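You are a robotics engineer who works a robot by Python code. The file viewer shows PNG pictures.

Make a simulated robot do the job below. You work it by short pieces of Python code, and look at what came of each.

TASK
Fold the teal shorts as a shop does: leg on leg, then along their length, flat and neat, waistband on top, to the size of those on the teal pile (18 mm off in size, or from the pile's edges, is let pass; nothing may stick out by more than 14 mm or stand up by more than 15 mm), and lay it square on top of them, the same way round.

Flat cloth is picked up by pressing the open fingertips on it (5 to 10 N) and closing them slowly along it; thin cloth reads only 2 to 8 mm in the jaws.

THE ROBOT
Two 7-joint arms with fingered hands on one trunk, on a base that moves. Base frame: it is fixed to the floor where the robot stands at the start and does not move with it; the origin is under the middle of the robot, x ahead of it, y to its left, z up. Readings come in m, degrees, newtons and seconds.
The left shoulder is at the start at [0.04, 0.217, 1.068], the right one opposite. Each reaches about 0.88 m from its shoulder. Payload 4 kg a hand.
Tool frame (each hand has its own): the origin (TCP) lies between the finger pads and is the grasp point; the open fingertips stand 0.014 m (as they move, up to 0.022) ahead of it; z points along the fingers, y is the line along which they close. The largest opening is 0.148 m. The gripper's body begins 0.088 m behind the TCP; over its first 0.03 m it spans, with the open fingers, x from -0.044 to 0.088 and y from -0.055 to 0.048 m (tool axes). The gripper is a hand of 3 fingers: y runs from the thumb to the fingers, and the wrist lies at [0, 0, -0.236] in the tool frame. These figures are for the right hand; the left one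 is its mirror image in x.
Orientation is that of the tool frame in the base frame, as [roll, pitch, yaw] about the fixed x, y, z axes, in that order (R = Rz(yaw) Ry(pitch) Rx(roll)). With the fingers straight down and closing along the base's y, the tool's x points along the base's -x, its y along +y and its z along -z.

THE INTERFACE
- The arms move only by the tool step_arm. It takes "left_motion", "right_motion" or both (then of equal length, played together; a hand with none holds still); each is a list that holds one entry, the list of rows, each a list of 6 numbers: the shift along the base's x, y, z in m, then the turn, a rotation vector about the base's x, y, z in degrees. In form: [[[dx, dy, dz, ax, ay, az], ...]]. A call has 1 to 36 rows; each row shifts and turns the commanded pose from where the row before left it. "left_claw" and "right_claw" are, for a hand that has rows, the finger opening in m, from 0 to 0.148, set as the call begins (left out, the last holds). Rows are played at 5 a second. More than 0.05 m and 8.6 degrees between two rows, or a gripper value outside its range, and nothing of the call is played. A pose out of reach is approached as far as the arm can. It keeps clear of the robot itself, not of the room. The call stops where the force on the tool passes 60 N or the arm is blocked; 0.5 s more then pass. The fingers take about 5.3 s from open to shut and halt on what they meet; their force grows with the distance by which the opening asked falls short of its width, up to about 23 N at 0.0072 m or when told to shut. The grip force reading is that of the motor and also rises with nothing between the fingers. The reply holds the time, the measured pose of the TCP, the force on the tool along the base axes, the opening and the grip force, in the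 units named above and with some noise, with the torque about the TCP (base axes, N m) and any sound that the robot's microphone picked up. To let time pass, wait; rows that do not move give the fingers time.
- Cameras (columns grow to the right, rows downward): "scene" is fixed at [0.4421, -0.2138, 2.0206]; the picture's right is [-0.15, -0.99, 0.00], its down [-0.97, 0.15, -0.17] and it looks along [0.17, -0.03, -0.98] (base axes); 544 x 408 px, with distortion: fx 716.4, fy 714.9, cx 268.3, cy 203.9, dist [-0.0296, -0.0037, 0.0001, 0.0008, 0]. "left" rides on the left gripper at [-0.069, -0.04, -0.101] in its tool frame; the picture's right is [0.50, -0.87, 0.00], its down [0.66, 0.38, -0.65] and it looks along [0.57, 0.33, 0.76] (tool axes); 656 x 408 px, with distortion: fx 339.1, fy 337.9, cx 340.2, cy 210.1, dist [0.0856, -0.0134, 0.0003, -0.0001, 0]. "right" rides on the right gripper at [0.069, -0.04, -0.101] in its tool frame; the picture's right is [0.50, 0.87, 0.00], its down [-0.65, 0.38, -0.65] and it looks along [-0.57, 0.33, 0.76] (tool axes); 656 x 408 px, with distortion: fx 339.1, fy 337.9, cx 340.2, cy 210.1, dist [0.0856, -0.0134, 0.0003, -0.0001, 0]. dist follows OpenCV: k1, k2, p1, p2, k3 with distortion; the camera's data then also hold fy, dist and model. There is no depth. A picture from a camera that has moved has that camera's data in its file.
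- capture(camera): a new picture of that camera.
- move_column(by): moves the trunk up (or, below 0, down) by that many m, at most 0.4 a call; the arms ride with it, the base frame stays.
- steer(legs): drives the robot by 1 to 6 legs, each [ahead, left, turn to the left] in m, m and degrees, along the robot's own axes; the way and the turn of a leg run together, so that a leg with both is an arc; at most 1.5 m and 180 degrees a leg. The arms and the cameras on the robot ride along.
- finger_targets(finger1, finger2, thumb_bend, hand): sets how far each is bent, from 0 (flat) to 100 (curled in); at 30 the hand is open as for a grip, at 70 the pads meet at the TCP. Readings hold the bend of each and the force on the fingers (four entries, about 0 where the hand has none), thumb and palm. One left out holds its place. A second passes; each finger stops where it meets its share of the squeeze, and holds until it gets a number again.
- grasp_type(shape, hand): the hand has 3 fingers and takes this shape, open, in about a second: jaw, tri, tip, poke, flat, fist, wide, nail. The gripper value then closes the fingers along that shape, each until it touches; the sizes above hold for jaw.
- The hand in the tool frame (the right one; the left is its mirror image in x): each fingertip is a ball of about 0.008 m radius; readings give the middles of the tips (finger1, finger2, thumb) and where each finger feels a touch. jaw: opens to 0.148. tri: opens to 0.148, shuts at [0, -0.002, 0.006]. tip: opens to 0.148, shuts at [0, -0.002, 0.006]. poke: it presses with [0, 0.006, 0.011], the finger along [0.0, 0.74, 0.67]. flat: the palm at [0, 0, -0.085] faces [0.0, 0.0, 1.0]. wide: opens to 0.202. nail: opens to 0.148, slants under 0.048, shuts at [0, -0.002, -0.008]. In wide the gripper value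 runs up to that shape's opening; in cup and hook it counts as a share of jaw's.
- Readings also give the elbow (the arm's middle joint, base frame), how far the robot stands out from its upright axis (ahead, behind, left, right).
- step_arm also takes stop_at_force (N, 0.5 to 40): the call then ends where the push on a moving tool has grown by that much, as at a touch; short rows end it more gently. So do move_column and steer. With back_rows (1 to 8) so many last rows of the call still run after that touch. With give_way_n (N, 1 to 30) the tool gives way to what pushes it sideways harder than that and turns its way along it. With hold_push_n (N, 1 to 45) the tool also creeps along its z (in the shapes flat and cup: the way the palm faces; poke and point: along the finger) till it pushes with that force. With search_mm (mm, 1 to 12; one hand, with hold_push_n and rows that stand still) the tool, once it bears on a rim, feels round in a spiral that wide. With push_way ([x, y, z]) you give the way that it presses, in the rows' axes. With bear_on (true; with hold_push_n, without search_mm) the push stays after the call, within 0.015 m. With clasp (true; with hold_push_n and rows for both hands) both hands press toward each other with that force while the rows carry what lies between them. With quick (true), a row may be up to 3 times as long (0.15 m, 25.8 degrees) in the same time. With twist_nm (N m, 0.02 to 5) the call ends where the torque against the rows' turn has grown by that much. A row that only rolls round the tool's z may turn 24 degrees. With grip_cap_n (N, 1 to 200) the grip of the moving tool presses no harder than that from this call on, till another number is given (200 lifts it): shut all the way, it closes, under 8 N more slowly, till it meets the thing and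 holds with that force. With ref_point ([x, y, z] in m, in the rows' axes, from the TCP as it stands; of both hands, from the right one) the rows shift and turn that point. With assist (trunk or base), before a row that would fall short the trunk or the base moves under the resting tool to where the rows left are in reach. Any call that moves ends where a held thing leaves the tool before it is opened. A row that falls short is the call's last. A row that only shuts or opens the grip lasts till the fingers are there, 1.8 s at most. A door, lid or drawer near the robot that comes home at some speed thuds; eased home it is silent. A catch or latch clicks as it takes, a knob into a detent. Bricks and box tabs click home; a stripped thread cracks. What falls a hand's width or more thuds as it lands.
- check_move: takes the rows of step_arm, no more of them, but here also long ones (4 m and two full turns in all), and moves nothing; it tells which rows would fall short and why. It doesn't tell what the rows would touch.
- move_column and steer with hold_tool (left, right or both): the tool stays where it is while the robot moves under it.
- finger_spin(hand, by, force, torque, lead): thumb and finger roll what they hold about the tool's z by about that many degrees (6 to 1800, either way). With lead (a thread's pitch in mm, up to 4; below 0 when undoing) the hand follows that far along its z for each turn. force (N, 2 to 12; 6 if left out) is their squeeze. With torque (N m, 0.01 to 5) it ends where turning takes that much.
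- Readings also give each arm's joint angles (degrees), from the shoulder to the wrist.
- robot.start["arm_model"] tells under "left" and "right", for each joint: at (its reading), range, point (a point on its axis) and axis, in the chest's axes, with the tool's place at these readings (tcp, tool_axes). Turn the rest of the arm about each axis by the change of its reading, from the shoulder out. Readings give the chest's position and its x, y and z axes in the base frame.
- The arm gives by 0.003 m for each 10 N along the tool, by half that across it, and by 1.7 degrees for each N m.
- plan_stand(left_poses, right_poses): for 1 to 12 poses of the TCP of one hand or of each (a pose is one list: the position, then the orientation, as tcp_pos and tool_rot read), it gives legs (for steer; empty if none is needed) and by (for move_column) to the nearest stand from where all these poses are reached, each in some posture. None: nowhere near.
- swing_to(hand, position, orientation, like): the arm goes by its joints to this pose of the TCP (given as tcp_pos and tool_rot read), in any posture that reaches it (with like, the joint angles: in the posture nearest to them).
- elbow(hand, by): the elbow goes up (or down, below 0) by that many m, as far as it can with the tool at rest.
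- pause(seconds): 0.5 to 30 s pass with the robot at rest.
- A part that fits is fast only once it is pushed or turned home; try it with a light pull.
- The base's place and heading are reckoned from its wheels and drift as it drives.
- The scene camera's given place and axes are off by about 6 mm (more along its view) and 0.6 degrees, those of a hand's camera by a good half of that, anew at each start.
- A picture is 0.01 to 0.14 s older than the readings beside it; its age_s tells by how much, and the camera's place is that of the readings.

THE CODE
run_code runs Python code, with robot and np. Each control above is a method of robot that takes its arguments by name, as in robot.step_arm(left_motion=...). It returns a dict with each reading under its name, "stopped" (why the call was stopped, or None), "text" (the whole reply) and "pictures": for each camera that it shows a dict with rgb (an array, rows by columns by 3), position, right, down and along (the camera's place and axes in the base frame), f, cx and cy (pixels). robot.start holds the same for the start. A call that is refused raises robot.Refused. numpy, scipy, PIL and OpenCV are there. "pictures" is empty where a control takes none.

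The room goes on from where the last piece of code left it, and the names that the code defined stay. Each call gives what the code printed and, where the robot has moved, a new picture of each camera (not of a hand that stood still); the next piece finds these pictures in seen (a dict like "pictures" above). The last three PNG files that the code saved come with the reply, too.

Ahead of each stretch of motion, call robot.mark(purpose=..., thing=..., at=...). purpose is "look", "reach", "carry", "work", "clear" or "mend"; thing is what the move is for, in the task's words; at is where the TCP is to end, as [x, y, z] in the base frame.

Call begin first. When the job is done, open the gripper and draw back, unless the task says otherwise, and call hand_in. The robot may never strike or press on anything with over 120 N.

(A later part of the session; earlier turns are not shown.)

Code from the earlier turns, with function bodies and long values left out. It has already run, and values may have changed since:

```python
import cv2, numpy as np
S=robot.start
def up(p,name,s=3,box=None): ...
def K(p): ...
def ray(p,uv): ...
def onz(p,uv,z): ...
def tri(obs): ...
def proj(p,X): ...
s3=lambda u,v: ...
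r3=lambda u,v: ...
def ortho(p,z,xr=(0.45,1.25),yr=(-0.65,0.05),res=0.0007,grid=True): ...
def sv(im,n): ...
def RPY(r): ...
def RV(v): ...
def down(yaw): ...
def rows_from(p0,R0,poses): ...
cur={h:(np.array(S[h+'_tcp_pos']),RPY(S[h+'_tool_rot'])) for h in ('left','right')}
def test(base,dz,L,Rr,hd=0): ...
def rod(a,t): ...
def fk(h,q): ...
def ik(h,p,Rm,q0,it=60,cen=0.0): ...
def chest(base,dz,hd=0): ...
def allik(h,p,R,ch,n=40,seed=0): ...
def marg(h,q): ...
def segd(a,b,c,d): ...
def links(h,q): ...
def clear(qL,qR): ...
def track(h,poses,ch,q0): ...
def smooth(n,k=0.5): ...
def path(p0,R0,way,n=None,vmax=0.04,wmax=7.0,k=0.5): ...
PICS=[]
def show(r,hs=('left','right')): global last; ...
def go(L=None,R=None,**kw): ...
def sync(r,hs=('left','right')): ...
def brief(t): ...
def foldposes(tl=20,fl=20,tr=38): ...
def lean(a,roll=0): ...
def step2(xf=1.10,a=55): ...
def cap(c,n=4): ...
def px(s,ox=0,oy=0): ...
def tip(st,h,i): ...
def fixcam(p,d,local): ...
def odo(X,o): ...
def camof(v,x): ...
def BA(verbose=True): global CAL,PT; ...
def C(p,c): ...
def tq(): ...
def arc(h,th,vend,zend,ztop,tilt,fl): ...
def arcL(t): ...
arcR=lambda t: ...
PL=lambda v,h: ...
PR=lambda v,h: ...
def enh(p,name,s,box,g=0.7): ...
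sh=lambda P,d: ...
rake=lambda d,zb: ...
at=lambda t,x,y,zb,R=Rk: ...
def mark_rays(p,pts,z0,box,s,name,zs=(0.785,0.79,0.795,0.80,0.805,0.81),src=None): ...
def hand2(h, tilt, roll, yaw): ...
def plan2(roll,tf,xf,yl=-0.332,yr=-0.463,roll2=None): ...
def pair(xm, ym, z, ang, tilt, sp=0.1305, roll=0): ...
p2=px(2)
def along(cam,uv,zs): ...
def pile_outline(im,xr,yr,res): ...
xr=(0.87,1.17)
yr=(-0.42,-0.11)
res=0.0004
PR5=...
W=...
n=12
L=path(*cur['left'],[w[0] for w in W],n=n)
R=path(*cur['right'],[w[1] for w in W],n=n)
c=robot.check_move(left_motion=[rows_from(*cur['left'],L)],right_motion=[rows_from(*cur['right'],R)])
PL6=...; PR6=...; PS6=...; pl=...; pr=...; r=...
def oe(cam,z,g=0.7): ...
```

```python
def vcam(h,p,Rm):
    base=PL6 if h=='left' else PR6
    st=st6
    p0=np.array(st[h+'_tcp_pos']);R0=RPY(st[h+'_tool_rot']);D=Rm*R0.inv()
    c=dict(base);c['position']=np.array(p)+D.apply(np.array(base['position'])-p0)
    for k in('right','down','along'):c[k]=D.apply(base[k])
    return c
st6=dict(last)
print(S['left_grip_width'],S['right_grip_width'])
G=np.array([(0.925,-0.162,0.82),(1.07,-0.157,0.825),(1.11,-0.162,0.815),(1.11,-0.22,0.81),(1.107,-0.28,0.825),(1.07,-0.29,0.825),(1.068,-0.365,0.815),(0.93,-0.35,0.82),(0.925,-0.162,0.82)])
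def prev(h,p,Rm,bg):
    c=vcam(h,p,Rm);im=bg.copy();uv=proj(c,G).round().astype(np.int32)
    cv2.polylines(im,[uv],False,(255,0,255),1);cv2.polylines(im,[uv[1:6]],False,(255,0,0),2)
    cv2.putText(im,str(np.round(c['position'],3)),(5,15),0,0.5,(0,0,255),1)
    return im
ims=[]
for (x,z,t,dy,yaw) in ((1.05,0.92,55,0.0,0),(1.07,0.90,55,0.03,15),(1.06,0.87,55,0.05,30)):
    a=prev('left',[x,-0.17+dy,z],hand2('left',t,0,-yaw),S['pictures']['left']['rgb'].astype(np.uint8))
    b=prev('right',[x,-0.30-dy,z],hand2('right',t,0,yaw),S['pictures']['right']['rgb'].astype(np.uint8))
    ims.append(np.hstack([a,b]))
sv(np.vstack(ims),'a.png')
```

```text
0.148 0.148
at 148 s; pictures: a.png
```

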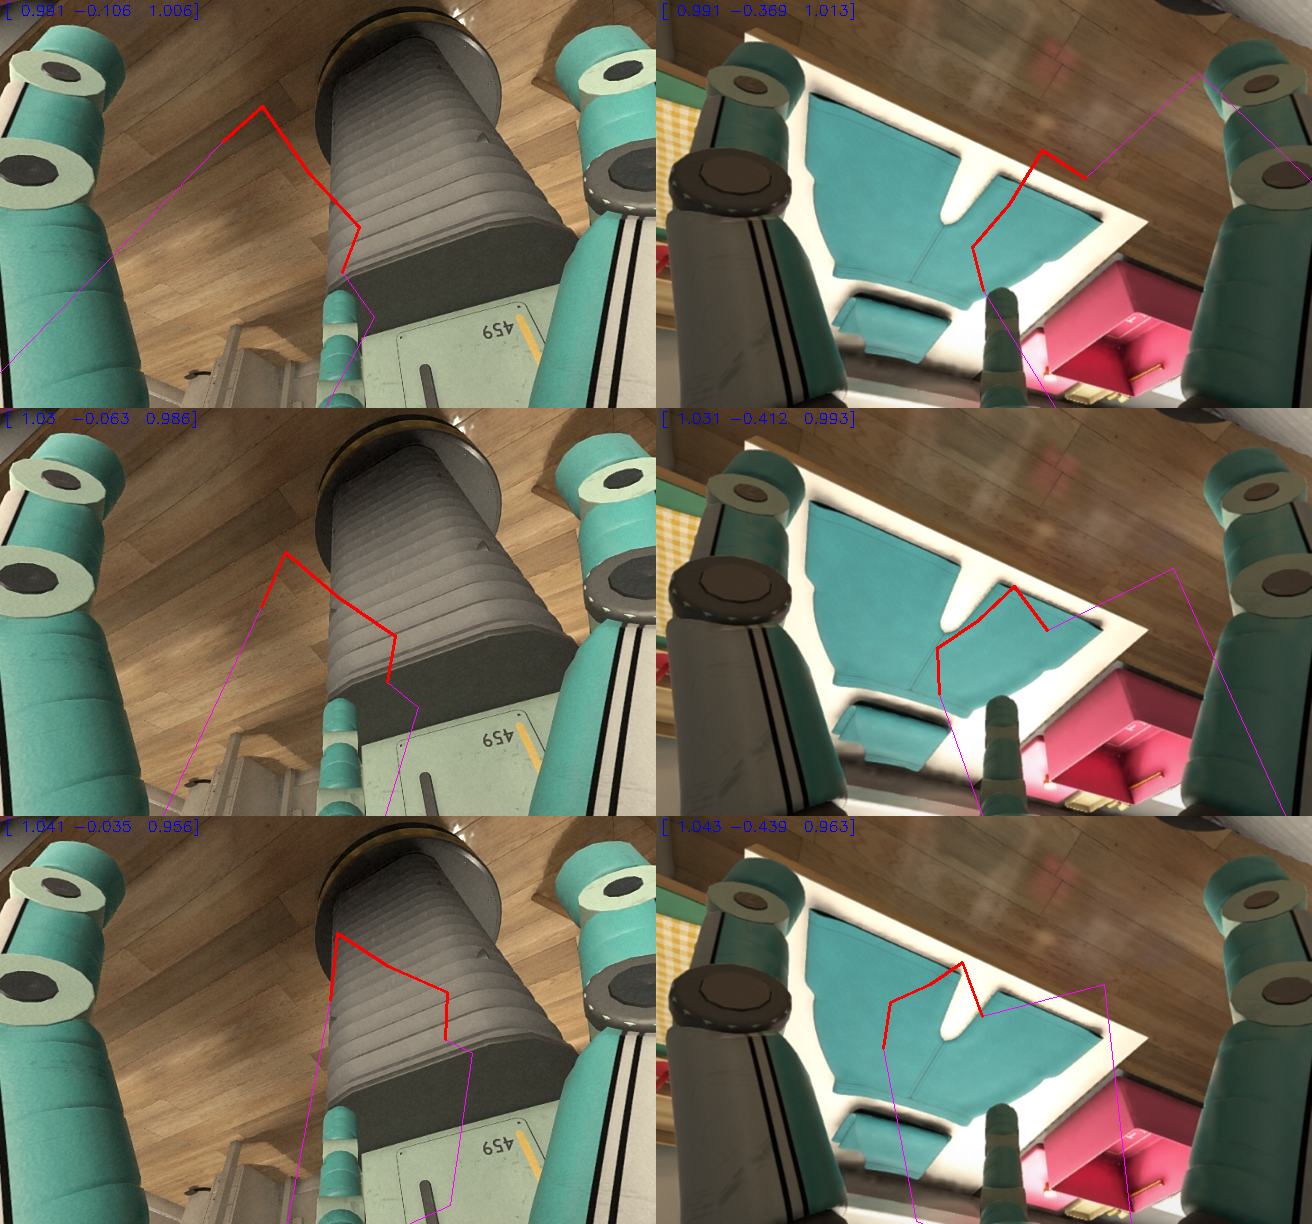

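```python
tl=(np.array([1.065,-0.145,0.905]),hand2('left',55,0,-12));tr=(np.array([1.065,-0.33,0.905]),hand2('right',55,0,12))
n=14
L=path(*cur['left'],[tl],n=n);R=path(*cur['right'],[tr],n=n)
c=robot.check_move(left_motion=[rows_from(*cur['left'],L)],right_motion=[rows_from(*cur['right'],R)]);print(brief(c['text']))
if 'every row' in c['text']:
    robot.mark(purpose='reach',thing='waistband of the teal shorts',at=[1.065,-0.33,0.905])
    r=go(L,R,left_claw=0.10,right_claw=0.10);tq()
    pl=cap('left',5); pr=cap('right',5)
    PL7=C(pl,'left');PR7=C(pr,'right');st7=dict(last)
    up(pl,'b.png',2);up(pr,'c.png',2)
```

```text
every row is in reach
t 151.1 stopped None base [0.2554, -0.2845, 0.3] chest [0.2587, -0.2856, 1.0664]
left [1.0631, -0.1437, 0.9039] [-125.5, 0.2, -101.7] F [-0.5, 1.1, 2.4] w 0.098 gf 0.1 bend [43.0, 43.0, 44.0] ff [0.0, 0.0, 0.1, 0.0, 0.1, 0.0]
   tips [[-0.0504, 0.029, 0.0057], [0.0509, 0.0293, 0.006], [-0.0002, -0.0584, 0.0062]] q [91.0, 23.2, -96.9, 63.9, -136.1, 46.2, 35.8] elb [0.638, 0.05, 1.0701]
right [1.0635, -0.3306, 0.9044] [-125.5, -0.3, -78.2] F [0.5, -0.1, 1.8] w 0.0977 gf 0.0 bend [43.0, 43.0, 44.0] ff [0.0, 0.0, 0.0, 0.0, 0.1, 0.1]
   tips [[0.0503, 0.0285, 0.006], [-0.0499, 0.0286, 0.0057], [-0.0006, -0.0579, 0.0067]] q [91.8, 12.3, -99.0, 58.9, -140.4, 50.0, 42.8] elb [0.657, -0.549, 1.074]
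[[-0.5, 1.1, 2.4], [-0.03, 0.28, -0.18], [0.5, -0.1, 1.8], [-0.04, 0.26, 0.06]]
at 151 s; pictures: scene, right, left, b.png, c.png
```

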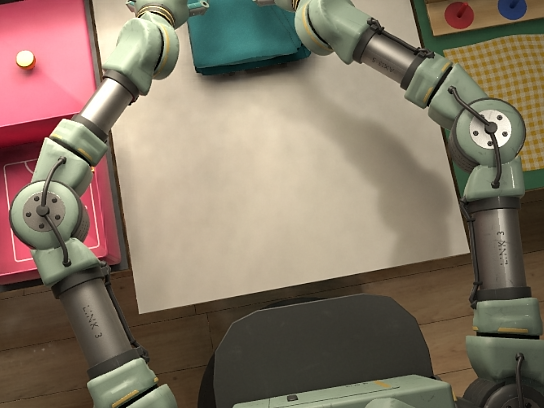

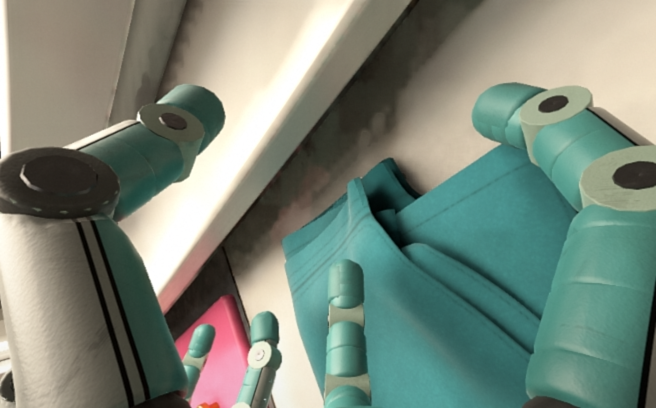

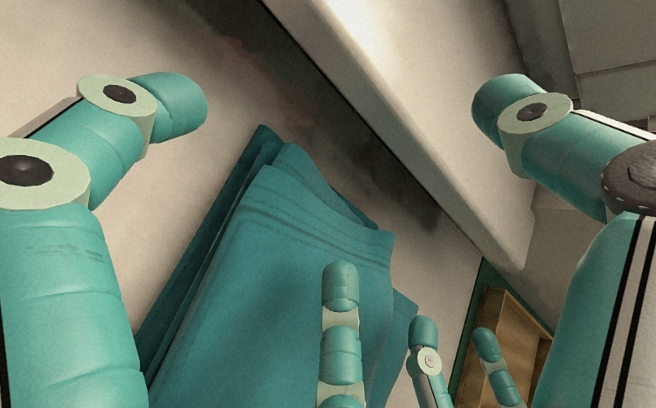

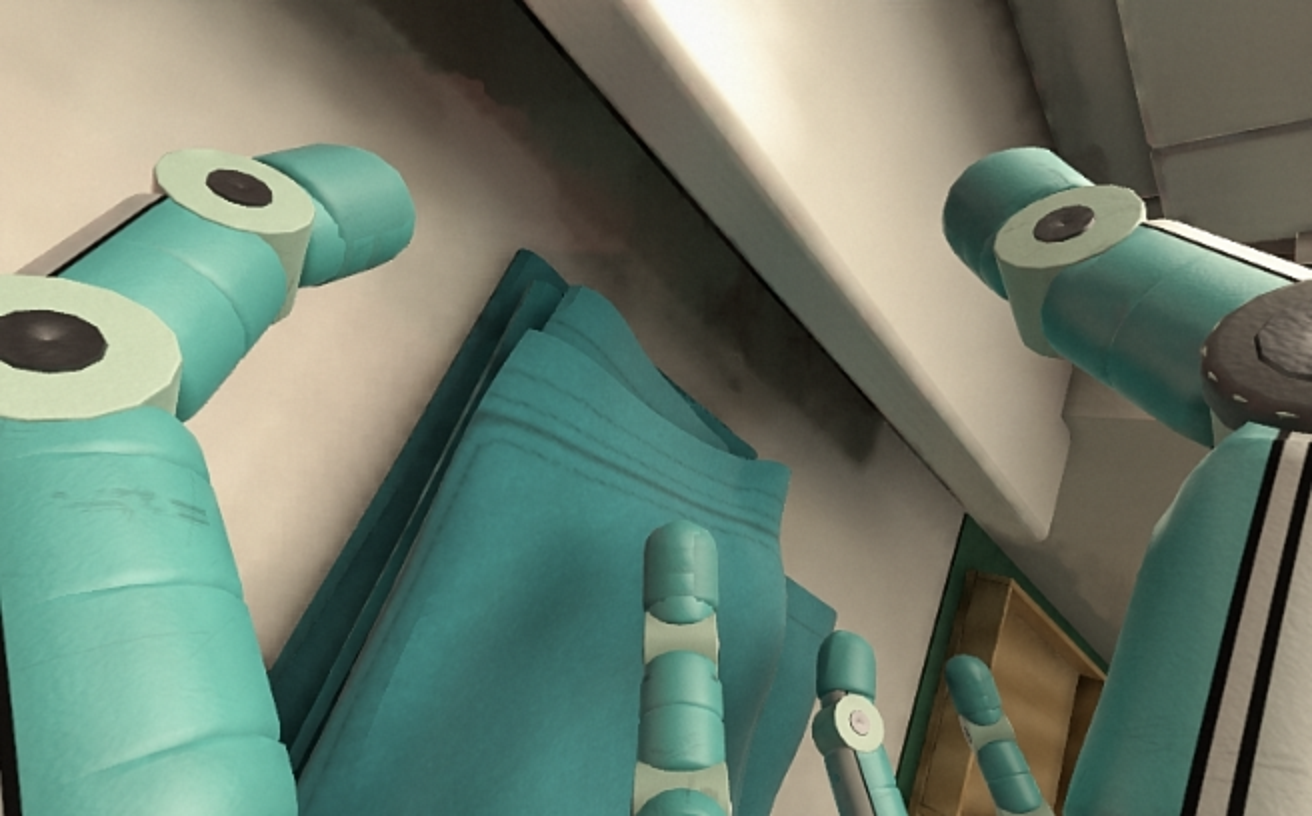

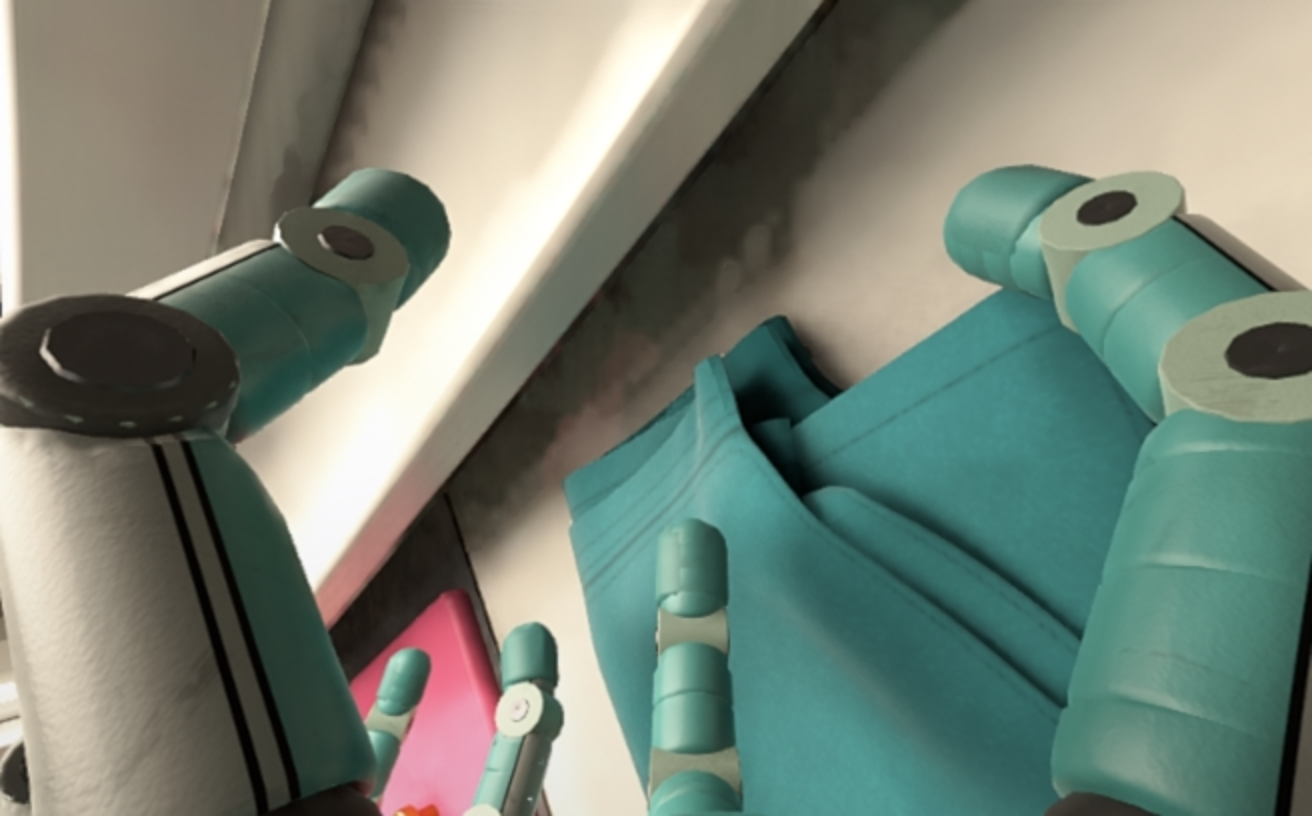

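```python
def enh2(p,name,s,box,g=0.8):
    im=p['rgb'][box[1]:box[3],box[0]:box[2]].astype(float)/255
    im=cv2.resize(im,None,fx=s,fy=s,interpolation=cv2.INTER_CUBIC).clip(0,1)
    m=im[...,1][(im[...,0]<0.6*im[...,1])]
    hi=np.percentile(m,98);im=(im/(hi*1.1)).clip(0,1)**g
    sv((im*255).astype(np.uint8),name)
enh2(pl,'a.png',6,(220,110,430,310));enh2(pr,'b.png',6,(270,140,480,320))
```

```text
at 151 s; pictures: a.png, b.png
```

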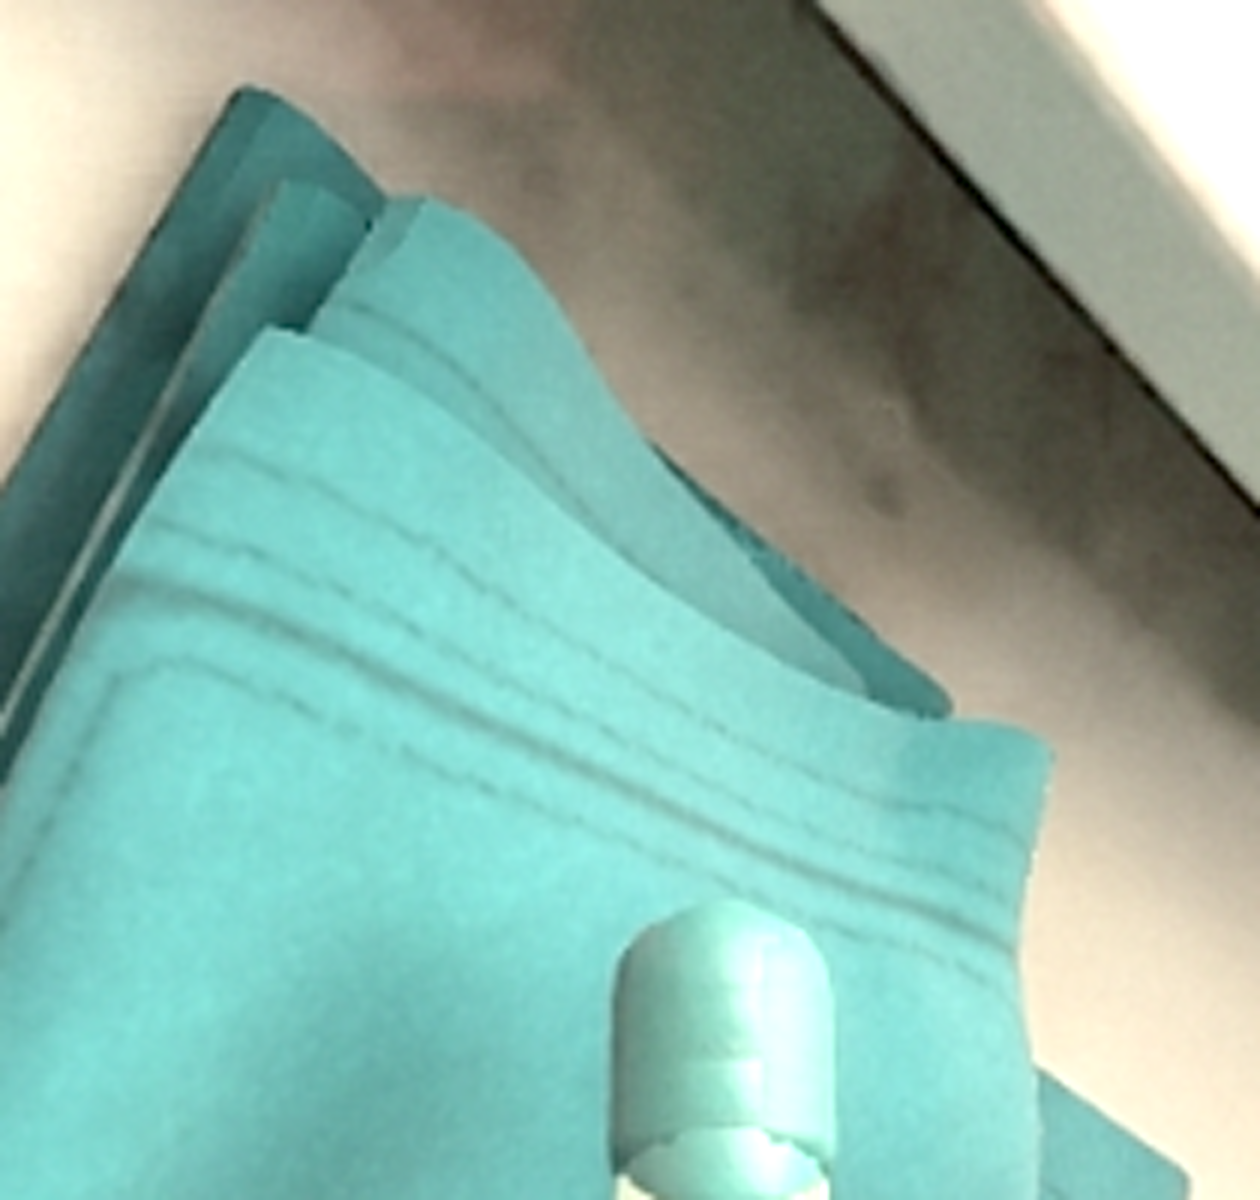

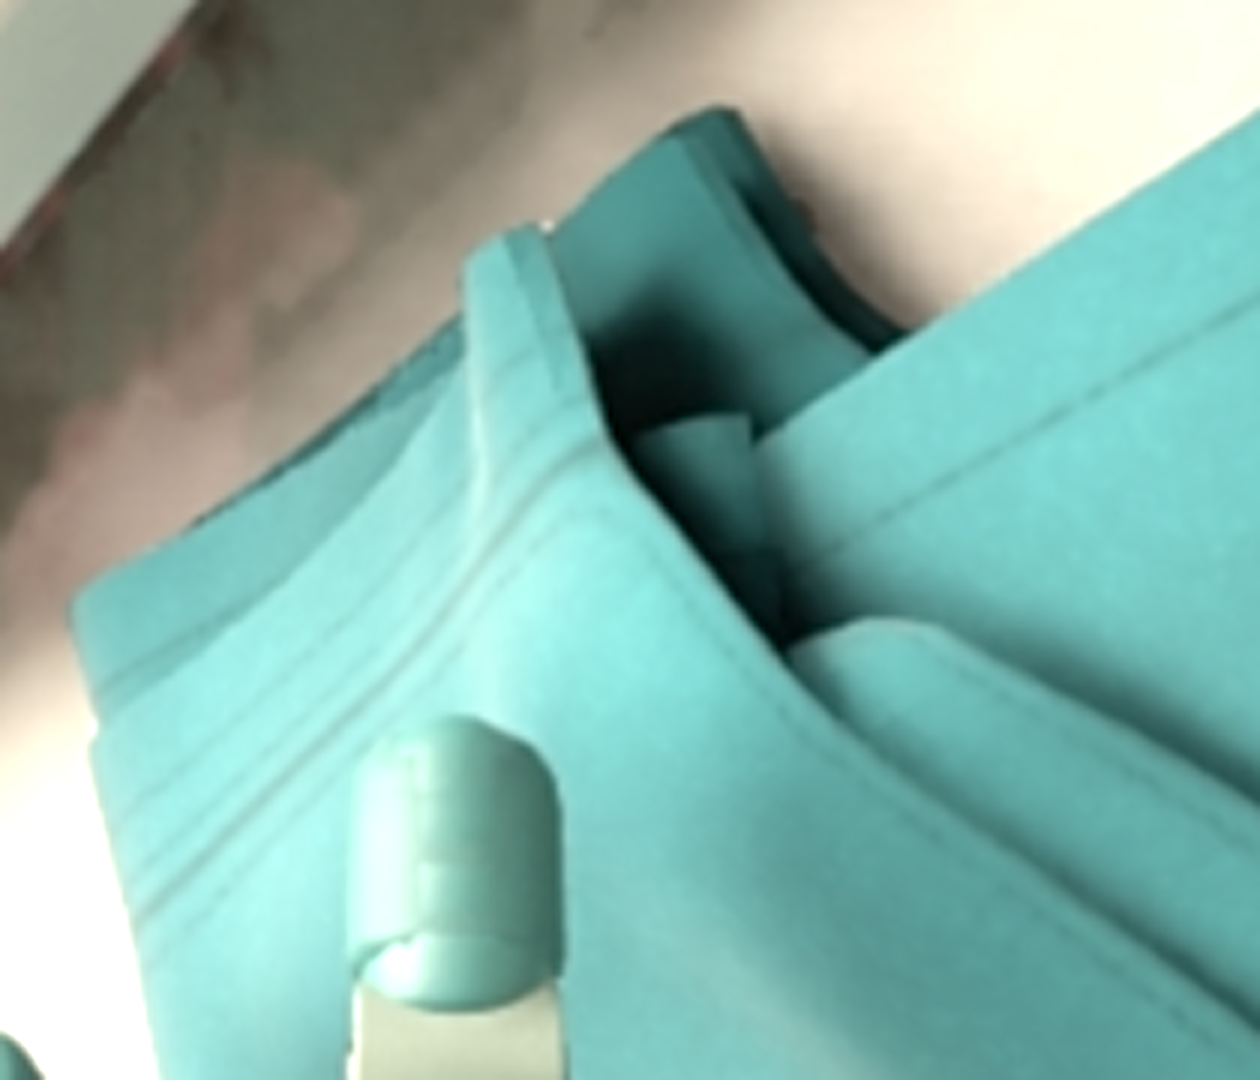

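```python
a=px(6,220,110);b=px(6,270,140)
for nm,u,v in (('top L corner',(285,328),(95,745)),('long L corner',(420,198),(72,605)),('R corner',(1045,745),(475,255)),('seam R',(1015,950),(570,455)),('seam L',(160,590),(135,920)),('pile R',(950,705),(680,135))):
    print(nm,tri([(PL7,a(*u)),(PR7,b(*v))]))
# curve matching along seam and edge
def curve3d(cA,ptsA,cB,ptsB):
    ptsB=np.array(ptsB,float);t=np.linspace(0,len(ptsB)-1,400);PB=np.stack([np.interp(t,range(len(ptsB)),ptsB[:,i]) for i in (0,1)],1)
    out=[]
    for uv in ptsA:
        zs=np.arange(0.79,0.86,0.0005);X=np.array([onz(cA,uv,z) for z in zs]);q=proj(cB,X)
        d=np.linalg.norm(q[:,None]-PB[None],axis=2).min(1);i=d.argmin();out.append((X[i].round(4),round(float(d[i]),2)))
    return out
seamL=[a(*q) for q in ((200,598),(300,638),(400,685),(500,735),(600,785),(700,830),(800,872),(900,903),(980,935))]
seamR=[b(*q) for q in ((135,920),(200,860),(300,770),(400,665),(470,570),(520,500),(600,440))]
for o in curve3d(PL7,seamL,PR7,seamR):print('seam',o)
edgeL=[a(*q) for q in ((320,340),(400,382),(500,460),(600,550),(700,625),(800,675),(900,712),(1000,722))]
edgeR=[b(*q) for q in ((95,745),(200,668),(300,575),(380,480),(440,400),(465,350),(467,265))]
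for o in curve3d(PL7,edgeL,PR7,edgeR):print('edge',o)
# right side features from two right-camera views
r5=px(6,90,0)
print('blob tip',tri([(PR7,b(750,415)),(PR5,r5(490,287))]))
print('low bend',tri([(PR7,b(900,620)),(PR5,r5(570,308))]))
print('low dive',tri([(PR7,b(790,655)),(PR5,r5(468,385))]))
print('top seamR',tri([(PR7,b(605,440)),(PR5,r5(305,305))]))
print('top corner',tri([(PR7,b(530,225)),(PR5,r5(232,132))]))
print('pile corner',tri([(PR7,b(680,135)),(PR5,r5(450,95))]))
```

```text
top L corner (array([ 1.0886, -0.1599,  0.8179]), [0.0022, 0.0022])
long L corner (array([ 1.1092, -0.1665,  0.8176]), [0.0021, 0.0021])
R corner (array([ 1.1019, -0.2779,  0.8323]), [0.0012, 0.0012])
seam R (array([ 1.0748, -0.2813,  0.8366]), [0.0012, 0.0012])
seam L (array([ 1.0604, -0.1597,  0.8217]), [0.0035, 0.0035])
pile R (array([ 1.1106, -0.2905,  0.8036]), [0.0008, 0.0008])
seam (array([ 1.0578, -0.1625,  0.823 ]), 6.66)
seam (array([ 1.0583, -0.1702,  0.829 ]), 4.53)
seam (array([ 1.0583, -0.1785,  0.835 ]), 2.9)
seam (array([ 1.0581, -0.1871,  0.841 ]), 1.46)
seam (array([ 1.0579, -0.1959,  0.847 ]), 0.06)
seam (array([ 1.0606, -0.213 ,  0.8445]), 0.07)
seam (array([ 1.0641, -0.2331,  0.841 ]), 0.17)
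seam (array([ 1.0687, -0.2533,  0.839 ]), 0.22)
seam (array([ 1.0704, -0.2658,  0.842 ]), 0.08)
edge (array([ 1.0934, -0.1715,  0.803 ]), 2.65)
edge (array([ 1.0928, -0.1787,  0.8095]), 0.78)
edge (array([ 1.0895, -0.189 ,  0.818 ]), 0.81)
edge (array([ 1.0851, -0.1999,  0.8265]), 2.09)
edge (array([ 1.0821, -0.21  ,  0.835 ]), 1.84)
edge (array([ 1.086 , -0.2295,  0.8325]), 0.1)
edge (array([ 1.0924, -0.2524,  0.8285]), 0.14)
edge (array([ 1.1001, -0.2702,  0.8295]), 0.3)
blob tip (array([ 1.0743, -0.2896,  0.817 ]), [0.0005, 0.0005])
low bend (array([ 1.0458, -0.3033,  0.8275]), [0.0013, 0.0013])
low dive (array([ 1.0472, -0.2938,  0.8331]), [0.0012, 0.0012])
top seamR (array([ 1.077 , -0.2819,  0.8312]), [0.0001, 0.0001])
top corner (array([ 1.1043, -0.2823,  0.8267]), [0.0003, 0.0003])
pile corner (array([ 1.1114, -0.2895,  0.804 ]), [0.0009, 0.0009])
at 151 s; pictures: none, as the robot has not moved
```

```python
for nm,uv in (('flap corner',(750,415)),('flap edge',(770,540)),('flap edge2',(782,610)),('flap far',(640,435)),('hem edge',(760,440)),('hem edge2',(900,335)),('top edge',(700,560)),('top edge2',(790,665))):
    print(nm,[onz(PR7,b(*uv),z).round(4) for z in (0.815,0.82,0.832)])
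robot.mark(purpose='mend',thing='tucked waist corner of the teal shorts',at=[1.068,-0.32,0.85])
r=robot.grasp_type(shape='poke',hand='right');show(r,('right',))
pr=cap('right',3);up(pr,'c.png',2)
```

```text
flap corner [array([ 1.0749, -0.2889,  0.815 ]), array([ 1.0734, -0.2922,  0.82  ]), array([ 1.0698, -0.3002,  0.832 ])]
flap edge [array([ 1.062 , -0.2839,  0.815 ]), array([ 1.0608, -0.2873,  0.82  ]), array([ 1.0581, -0.2956,  0.832 ])]
flap edge2 [array([ 1.0547, -0.2812,  0.815 ]), array([ 1.0538, -0.2847,  0.82  ]), array([ 1.0515, -0.2931,  0.832 ])]
flap far [array([ 1.0805, -0.2743,  0.815 ]), array([ 1.0788, -0.278 ,  0.82  ]), array([ 1.0749, -0.2869,  0.832 ])]
hem edge [array([ 1.0719, -0.2886,  0.815 ]), array([ 1.0705, -0.2919,  0.82  ]), array([ 1.0671, -0.2999,  0.832 ])]
hem edge2 [array([ 1.0727, -0.3095,  0.815 ]), array([ 1.0713, -0.3123,  0.82  ]), array([ 1.0678, -0.3188,  0.832 ])]
top edge [array([ 1.0643, -0.2742,  0.815 ]), array([ 1.0631, -0.2779,  0.82  ]), array([ 1.0602, -0.2868,  0.832 ])]
top edge2 [array([ 1.0491, -0.2789,  0.815 ]), array([ 1.0484, -0.2824,  0.82  ]), array([ 1.0465, -0.291 ,  0.832 ])]
t 152.7 stopped None base [0.2554, -0.2845, 0.3] chest [0.2588, -0.2856, 1.0664]
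right [1.0636, -0.3305, 0.9042] [-125.5, -0.2, -78.2] F [0.3, -0.1, 2.1] w 0.0 gf 0.0 bend [78.0, 78.0, 93.0] ff [0.0, 0.0, 0.1, 0.0, 0.0, 0.0]
   tips [[0.0152, 0.0088, -0.0327], [-0.0138, 0.0082, -0.0281], [0.0006, 0.0023, 0.0052]] q [91.8, 12.3, -99.0, 58.8, -140.4, 50.0, 42.9] elb [0.657, -0.549, 1.074]
at 153 s; pictures: scene, right, c.png
```

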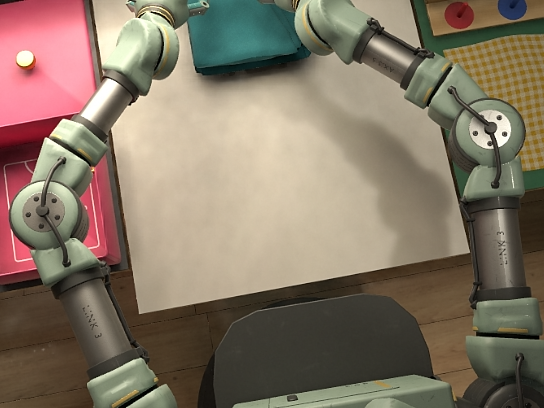

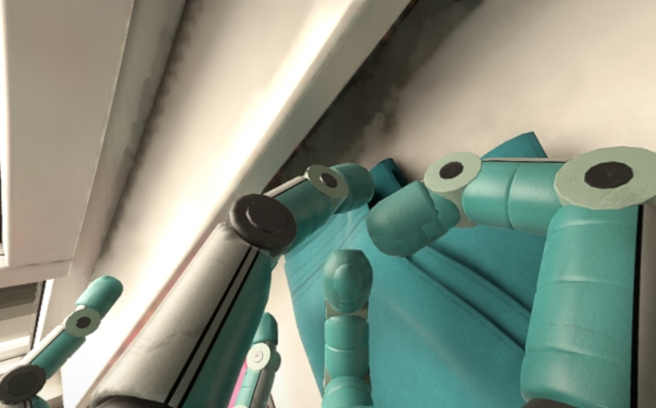

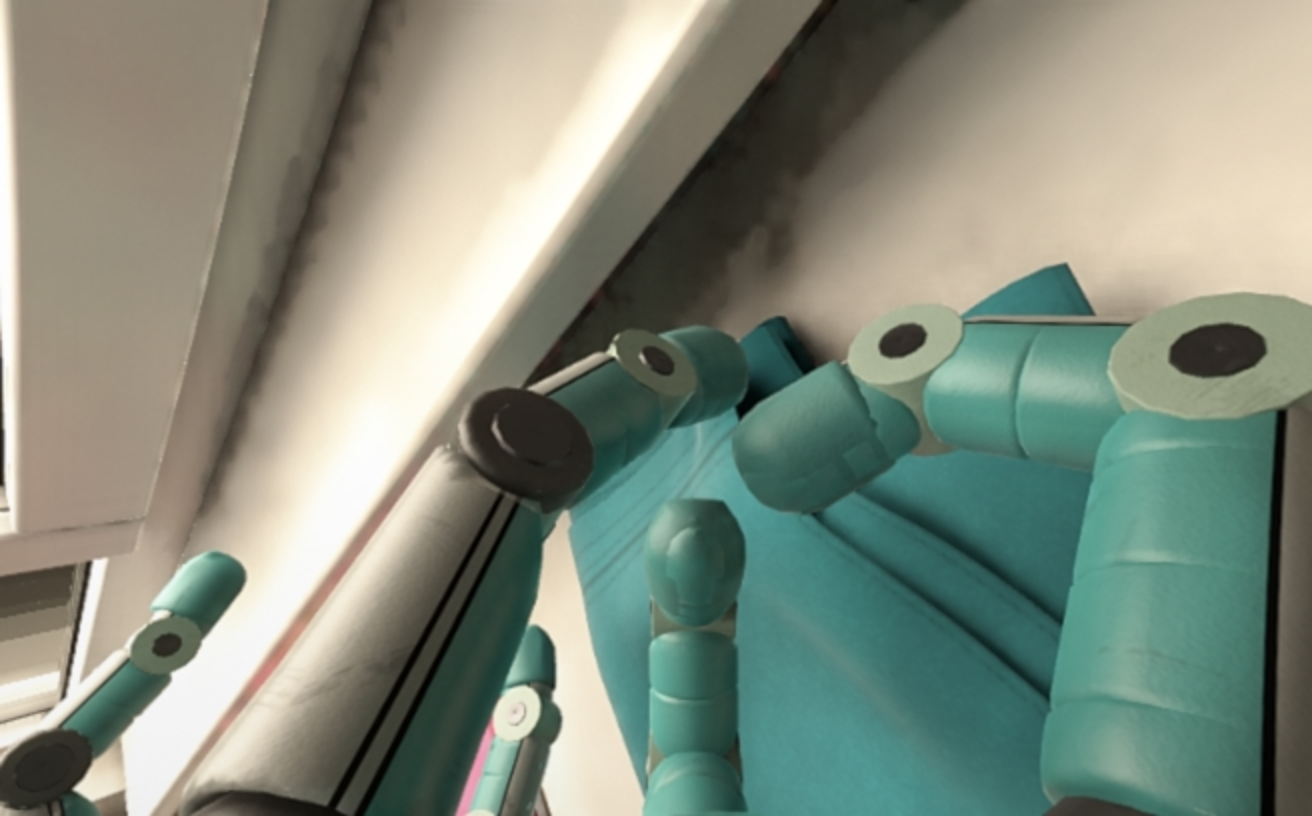

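```python
r=robot.finger_targets(finger1=0,finger2=100,thumb_bend=100,hand='right');show(r,('right',))
pr=cap('right',3);up(pr,'c.png',2);pl=cap('left',3);up(pl,'b.png',2)
```

```text
t 154.2 stopped None base [0.2554, -0.2845, 0.3] chest [0.2588, -0.2856, 1.0664]
right [1.0636, -0.3306, 0.9042] [-125.5, -0.2, -78.2] F [0.6, -0.1, 2.1] w 0.027 gf 0.0 bend [51.0, 84.0, 91.0] ff [0.0, 0.0, 0.0, 0.0, 0.1, 0.0]
   tips [[0.0408, 0.0244, -0.013], [-0.0022, 0.0034, -0.029], [-0.0008, 0.0164, -0.0119]] q [91.8, 12.3, -99.0, 58.8, -140.4, 50.0, 42.9] elb [0.657, -0.549, 1.074]
at 154 s; pictures: scene, right, c.png, b.png
```

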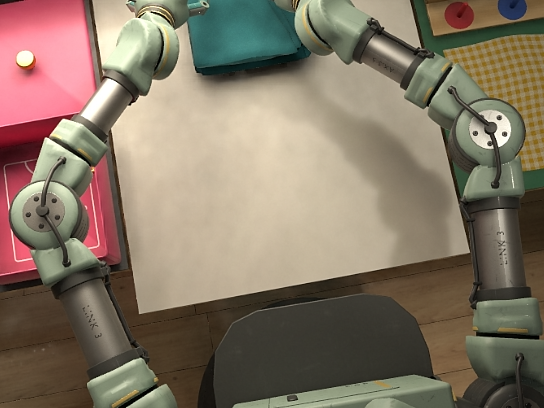

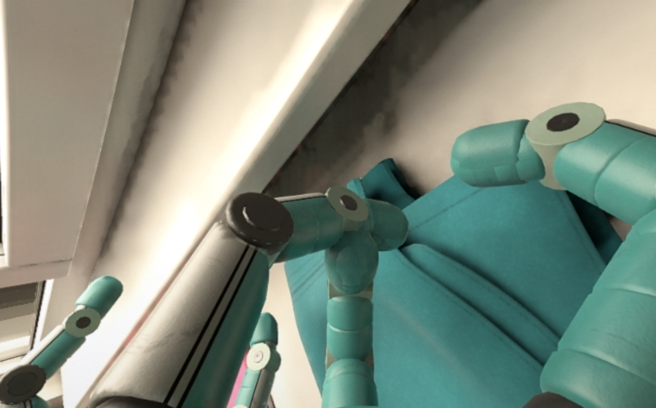

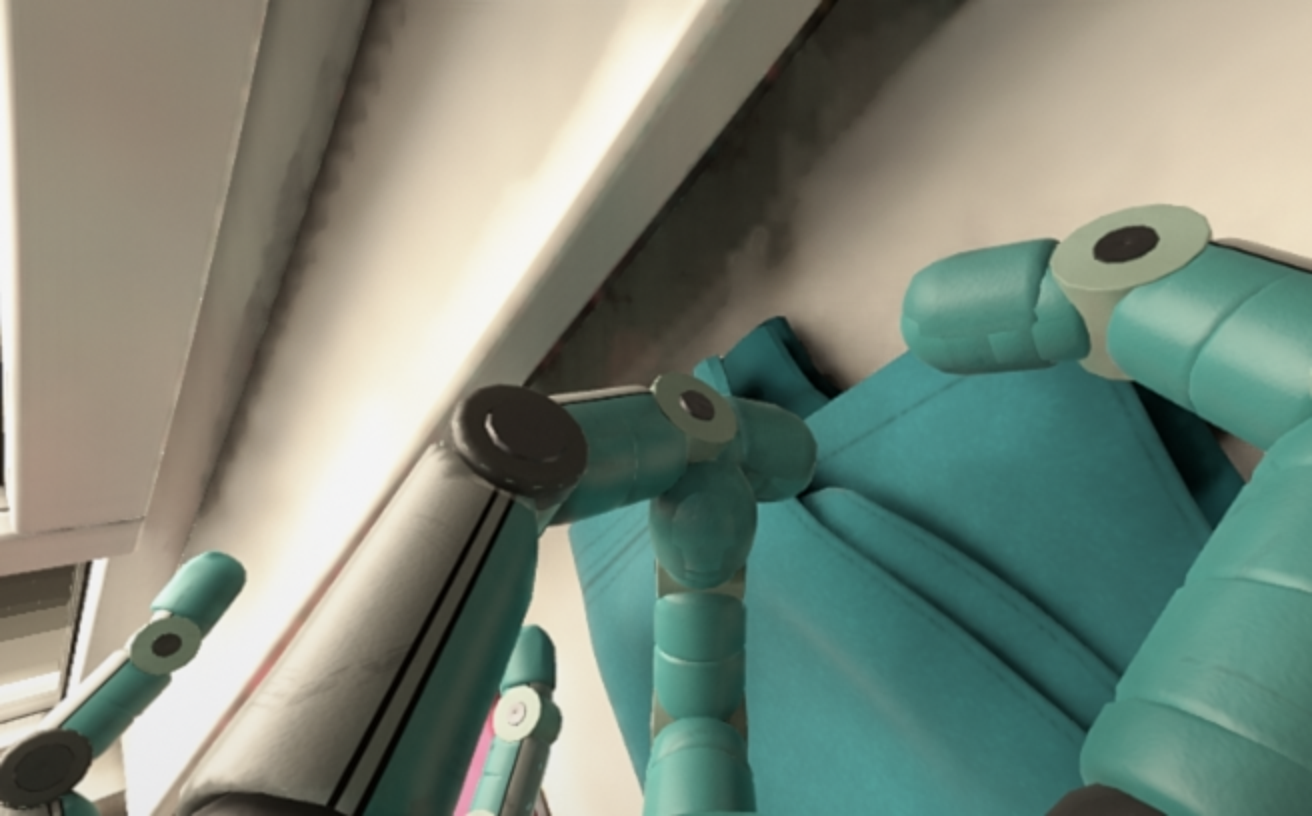

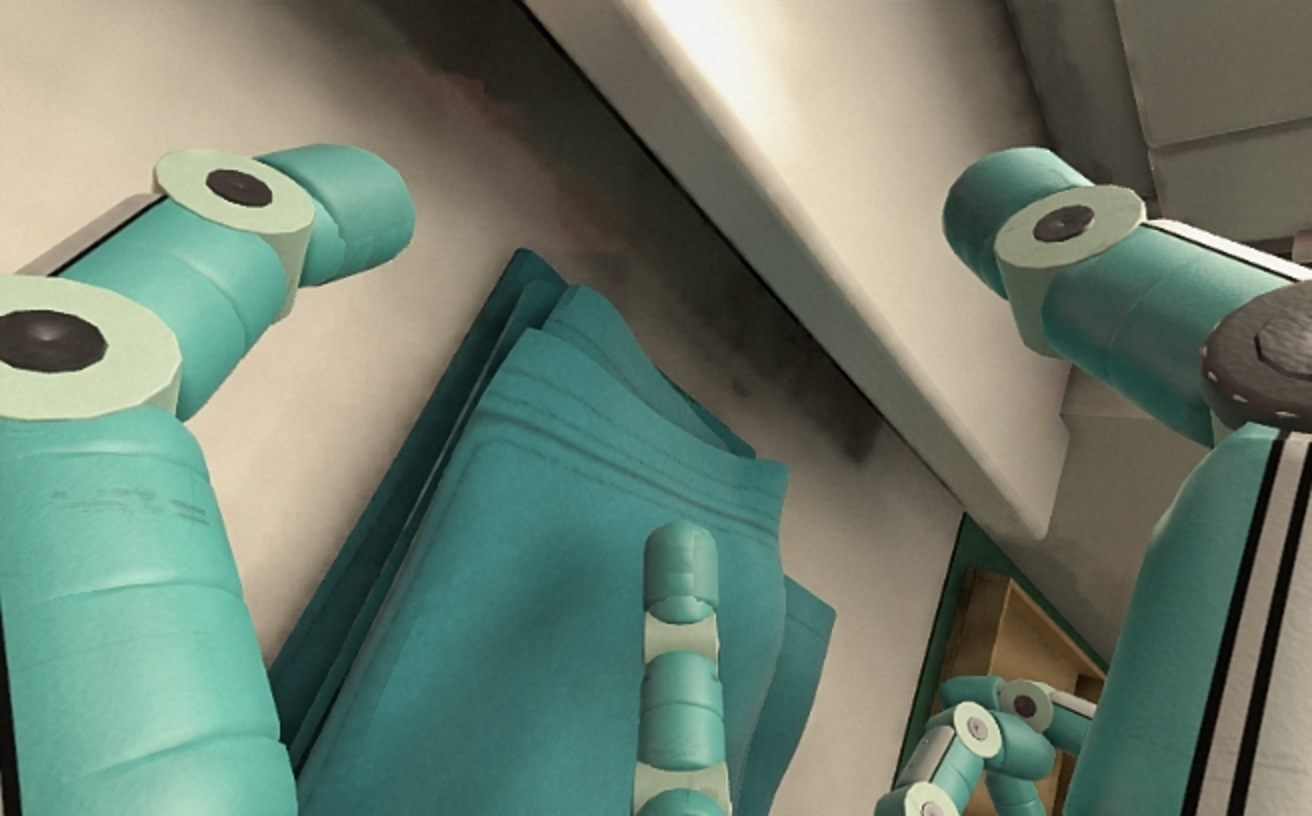

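```python
tipT=np.array([0.03,0.017,0.015])
def probe(pt,tilt,yaw,roll,tt=None):
    Rm=hand2('right',tilt,0,yaw)*RV([0,0,roll]);return (np.array(pt)-Rm.apply(tipT if tt is None else tt),Rm)
pinL=(np.array([0.95,-0.228,0.872]),hand2('left',35,0,-3))
for tilt,yaw,roll in ((60,25,50),(55,25,50),(62,35,50),(55,15,50),(50,20,50)):
    W=[probe((1.055,-0.325,0.862),tilt,yaw,roll),probe((1.068,-0.283,0.825),tilt,yaw,roll),probe((1.105,-0.288,0.818),tilt,yaw,roll)]
    R=path(*cur['right'],W,n=24)
    L=path(*cur['left'],[pinL],n=12)+[pinL]*12
    c=robot.check_move(left_motion=[rows_from(*cur['left'],L)],right_motion=[rows_from(*cur['right'],R)]);print(tilt,yaw,roll,W[-1][0].round(3),brief(c['text']))
# sill front edge
def lineplane(cam,u,v):
    o=np.array(cam['position']);n=np.cross(ray(cam,u)[1],ray(cam,v)[1]);return n/np.linalg.norm(n),o
for nm,l1,r1 in (('top',((625,5),(1045,535)),((730,5),(330,575))),('bottom',((527,5),(955,505)),((828,5),(450,487)))):
    n1,o1=lineplane(PL7,p2(*l1[0]),p2(*l1[1]));n2,o2=lineplane(PR7,p2(*r1[0]),p2(*r1[1]))
    print(nm,n1.round(3),n2.round(3))
    for z in (0.84,0.85,0.86,0.88):print('  ',z,onz(PL7,p2(*l1[1]),z).round(3),onz(PR7,p2(*r1[0]),z).round(3))
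```

```text
60 25 50 [ 1.106 -0.281  0.855] every row is in reach
55 25 50 [ 1.109 -0.279  0.854] right hand would fall short: row 23, 24 (row 23: the arm is stretched; short by 0.003 m and 0.0 degrees; no clear posture reaches the last pose from here; it does with th
62 35 50 [ 1.104 -0.281  0.855] right hand would fall short: row 24 (row 24: the arm is stretched; short by 0.008 m and 0.0 degrees; the last pose is in reach with the trunk moved by -0.05 m; with assis
55 15 50 [ 1.11  -0.28   0.854] right hand would fall short: row 24 (row 24: the arm is stretched; short by 0.011 m and 0.0 degrees; no clear posture reaches the last pose from here; it does with the ba
50 20 50 [ 1.113 -0.279  0.854] right hand would fall short: row 22, 23, 24 (row 22: the arm is stretched; short by 0.004 m and 0.0 degrees; no clear posture reaches the last pose from here; it does wit
top [-0.718 -0.035 -0.695] [0.703 0.022 0.71 ]
   0.84 [ 1.188 -0.553  0.84 ] [ 1.178 -0.35   0.84 ]
   0.85 [ 1.177 -0.521  0.85 ] [ 1.168 -0.353  0.85 ]
   0.86 [ 1.166 -0.489  0.86 ] [ 1.158 -0.357  0.86 ]
   0.88 [ 1.143 -0.425  0.88 ] [ 1.138 -0.365  0.88 ]
bottom [-0.776 -0.011 -0.631] [0.767 0.032 0.641]
   0.84 [ 1.146 -0.411  0.84 ] [ 1.151 -0.371  0.84 ]
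   0.85 [ 1.138 -0.389  0.85 ] [ 1.143 -0.373  0.85 ]
   0.86 [ 1.13  -0.366  0.86 ] [ 1.134 -0.376  0.86 ]
   0.88 [ 1.113 -0.321  0.88 ] [ 1.118 -0.381  0.88 ]
at 154 s; pictures: scene
```

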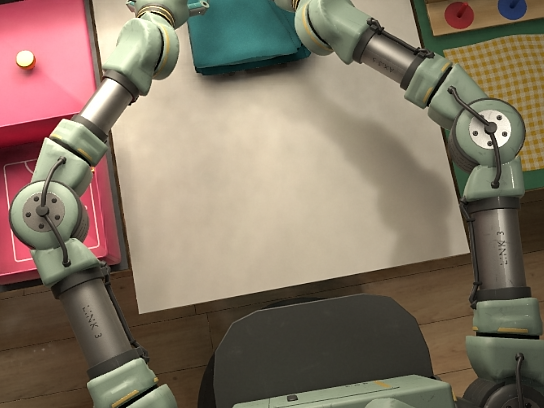

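```python
n=13
L=path(*cur['left'],[(np.array([0.985,-0.2,0.9]),hand2('left',42,0,-6)),pinL],n=n)
pre=probe((1.05,-0.335,0.868),61,25,50)
R=path(*cur['right'],[pre],n=n)
robot.mark(purpose='mend',thing='tucked waist corner of the teal shorts',at=[float(v) for v in pre[0].round(3)])
r=go(L,R,left_claw=0.06);tq()
ps=cap('scene',3);pl=cap('left',4); pr=cap('right',4)
PL8=C(pl,'left');PR8=C(pr,'right');PS8=C(ps,'scene')
up(ps,'a.png',4,(140,0,380,140));up(pl,'b.png',2);up(pr,'c.png',2)
for h in ('left','right'):print(h,[tip(last,h,i).round(4) for i in range(3)])
```

```text
t 157.4 stopped None base [0.2554, -0.2845, 0.3] chest [0.2584, -0.2862, 1.066]
left [0.9475, -0.2282, 0.8711] [-145.7, 0.1, -92.8] F [-0.4, 1.4, 0.3] w 0.0599 gf 0.1 bend [54.0, 54.0, 54.0] ff [0.0, 0.1, 0.0, 0.0, 0.1, 0.0]
   tips [[-0.0324, 0.019, 0.006], [0.0339, 0.019, 0.0057], [0.0006, -0.0371, 0.0066]] q [98.4, 15.5, -104.3, 78.2, -132.8, 75.3, 46.8] elb [0.648, 0.002, 1.112]
right [1.0487, -0.3291, 0.9054] [-131.3, 41.5, -95.1] F [1.7, 0.6, 4.0] w 0.0814 gf 1.2 bend [11.0, 86.0, 92.0] ff [1.5, 0.0, 0.1, 0.1, 0.0, 0.0]
   tips [[0.0904, 0.052, -0.0077], [-0.0026, 0.0029, -0.0332], [0.0003, 0.0192, -0.0198]] q [81.8, 19.9, -81.5, 66.8, -142.1, 43.7, 74.9] elb [0.645, -0.597, 1.021]
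[[-0.4, 1.4, 0.3], [-0.21, -0.03, -0.13], [1.7, 0.6, 4.0], [-0.22, 0.41, 0.05]]
left [array([ 0.9368, -0.1952,  0.8555]), array([ 0.9334, -0.2614,  0.8556]), array([ 0.9818, -0.2305,  0.8866])]
right [array([ 1.0047, -0.3705,  0.82  ]), array([ 1.021 , -0.3378,  0.9219]), array([ 1.0213, -0.326 ,  0.9042])]
at 157 s; pictures: scene, right, left, a.png, b.png, c.png
```

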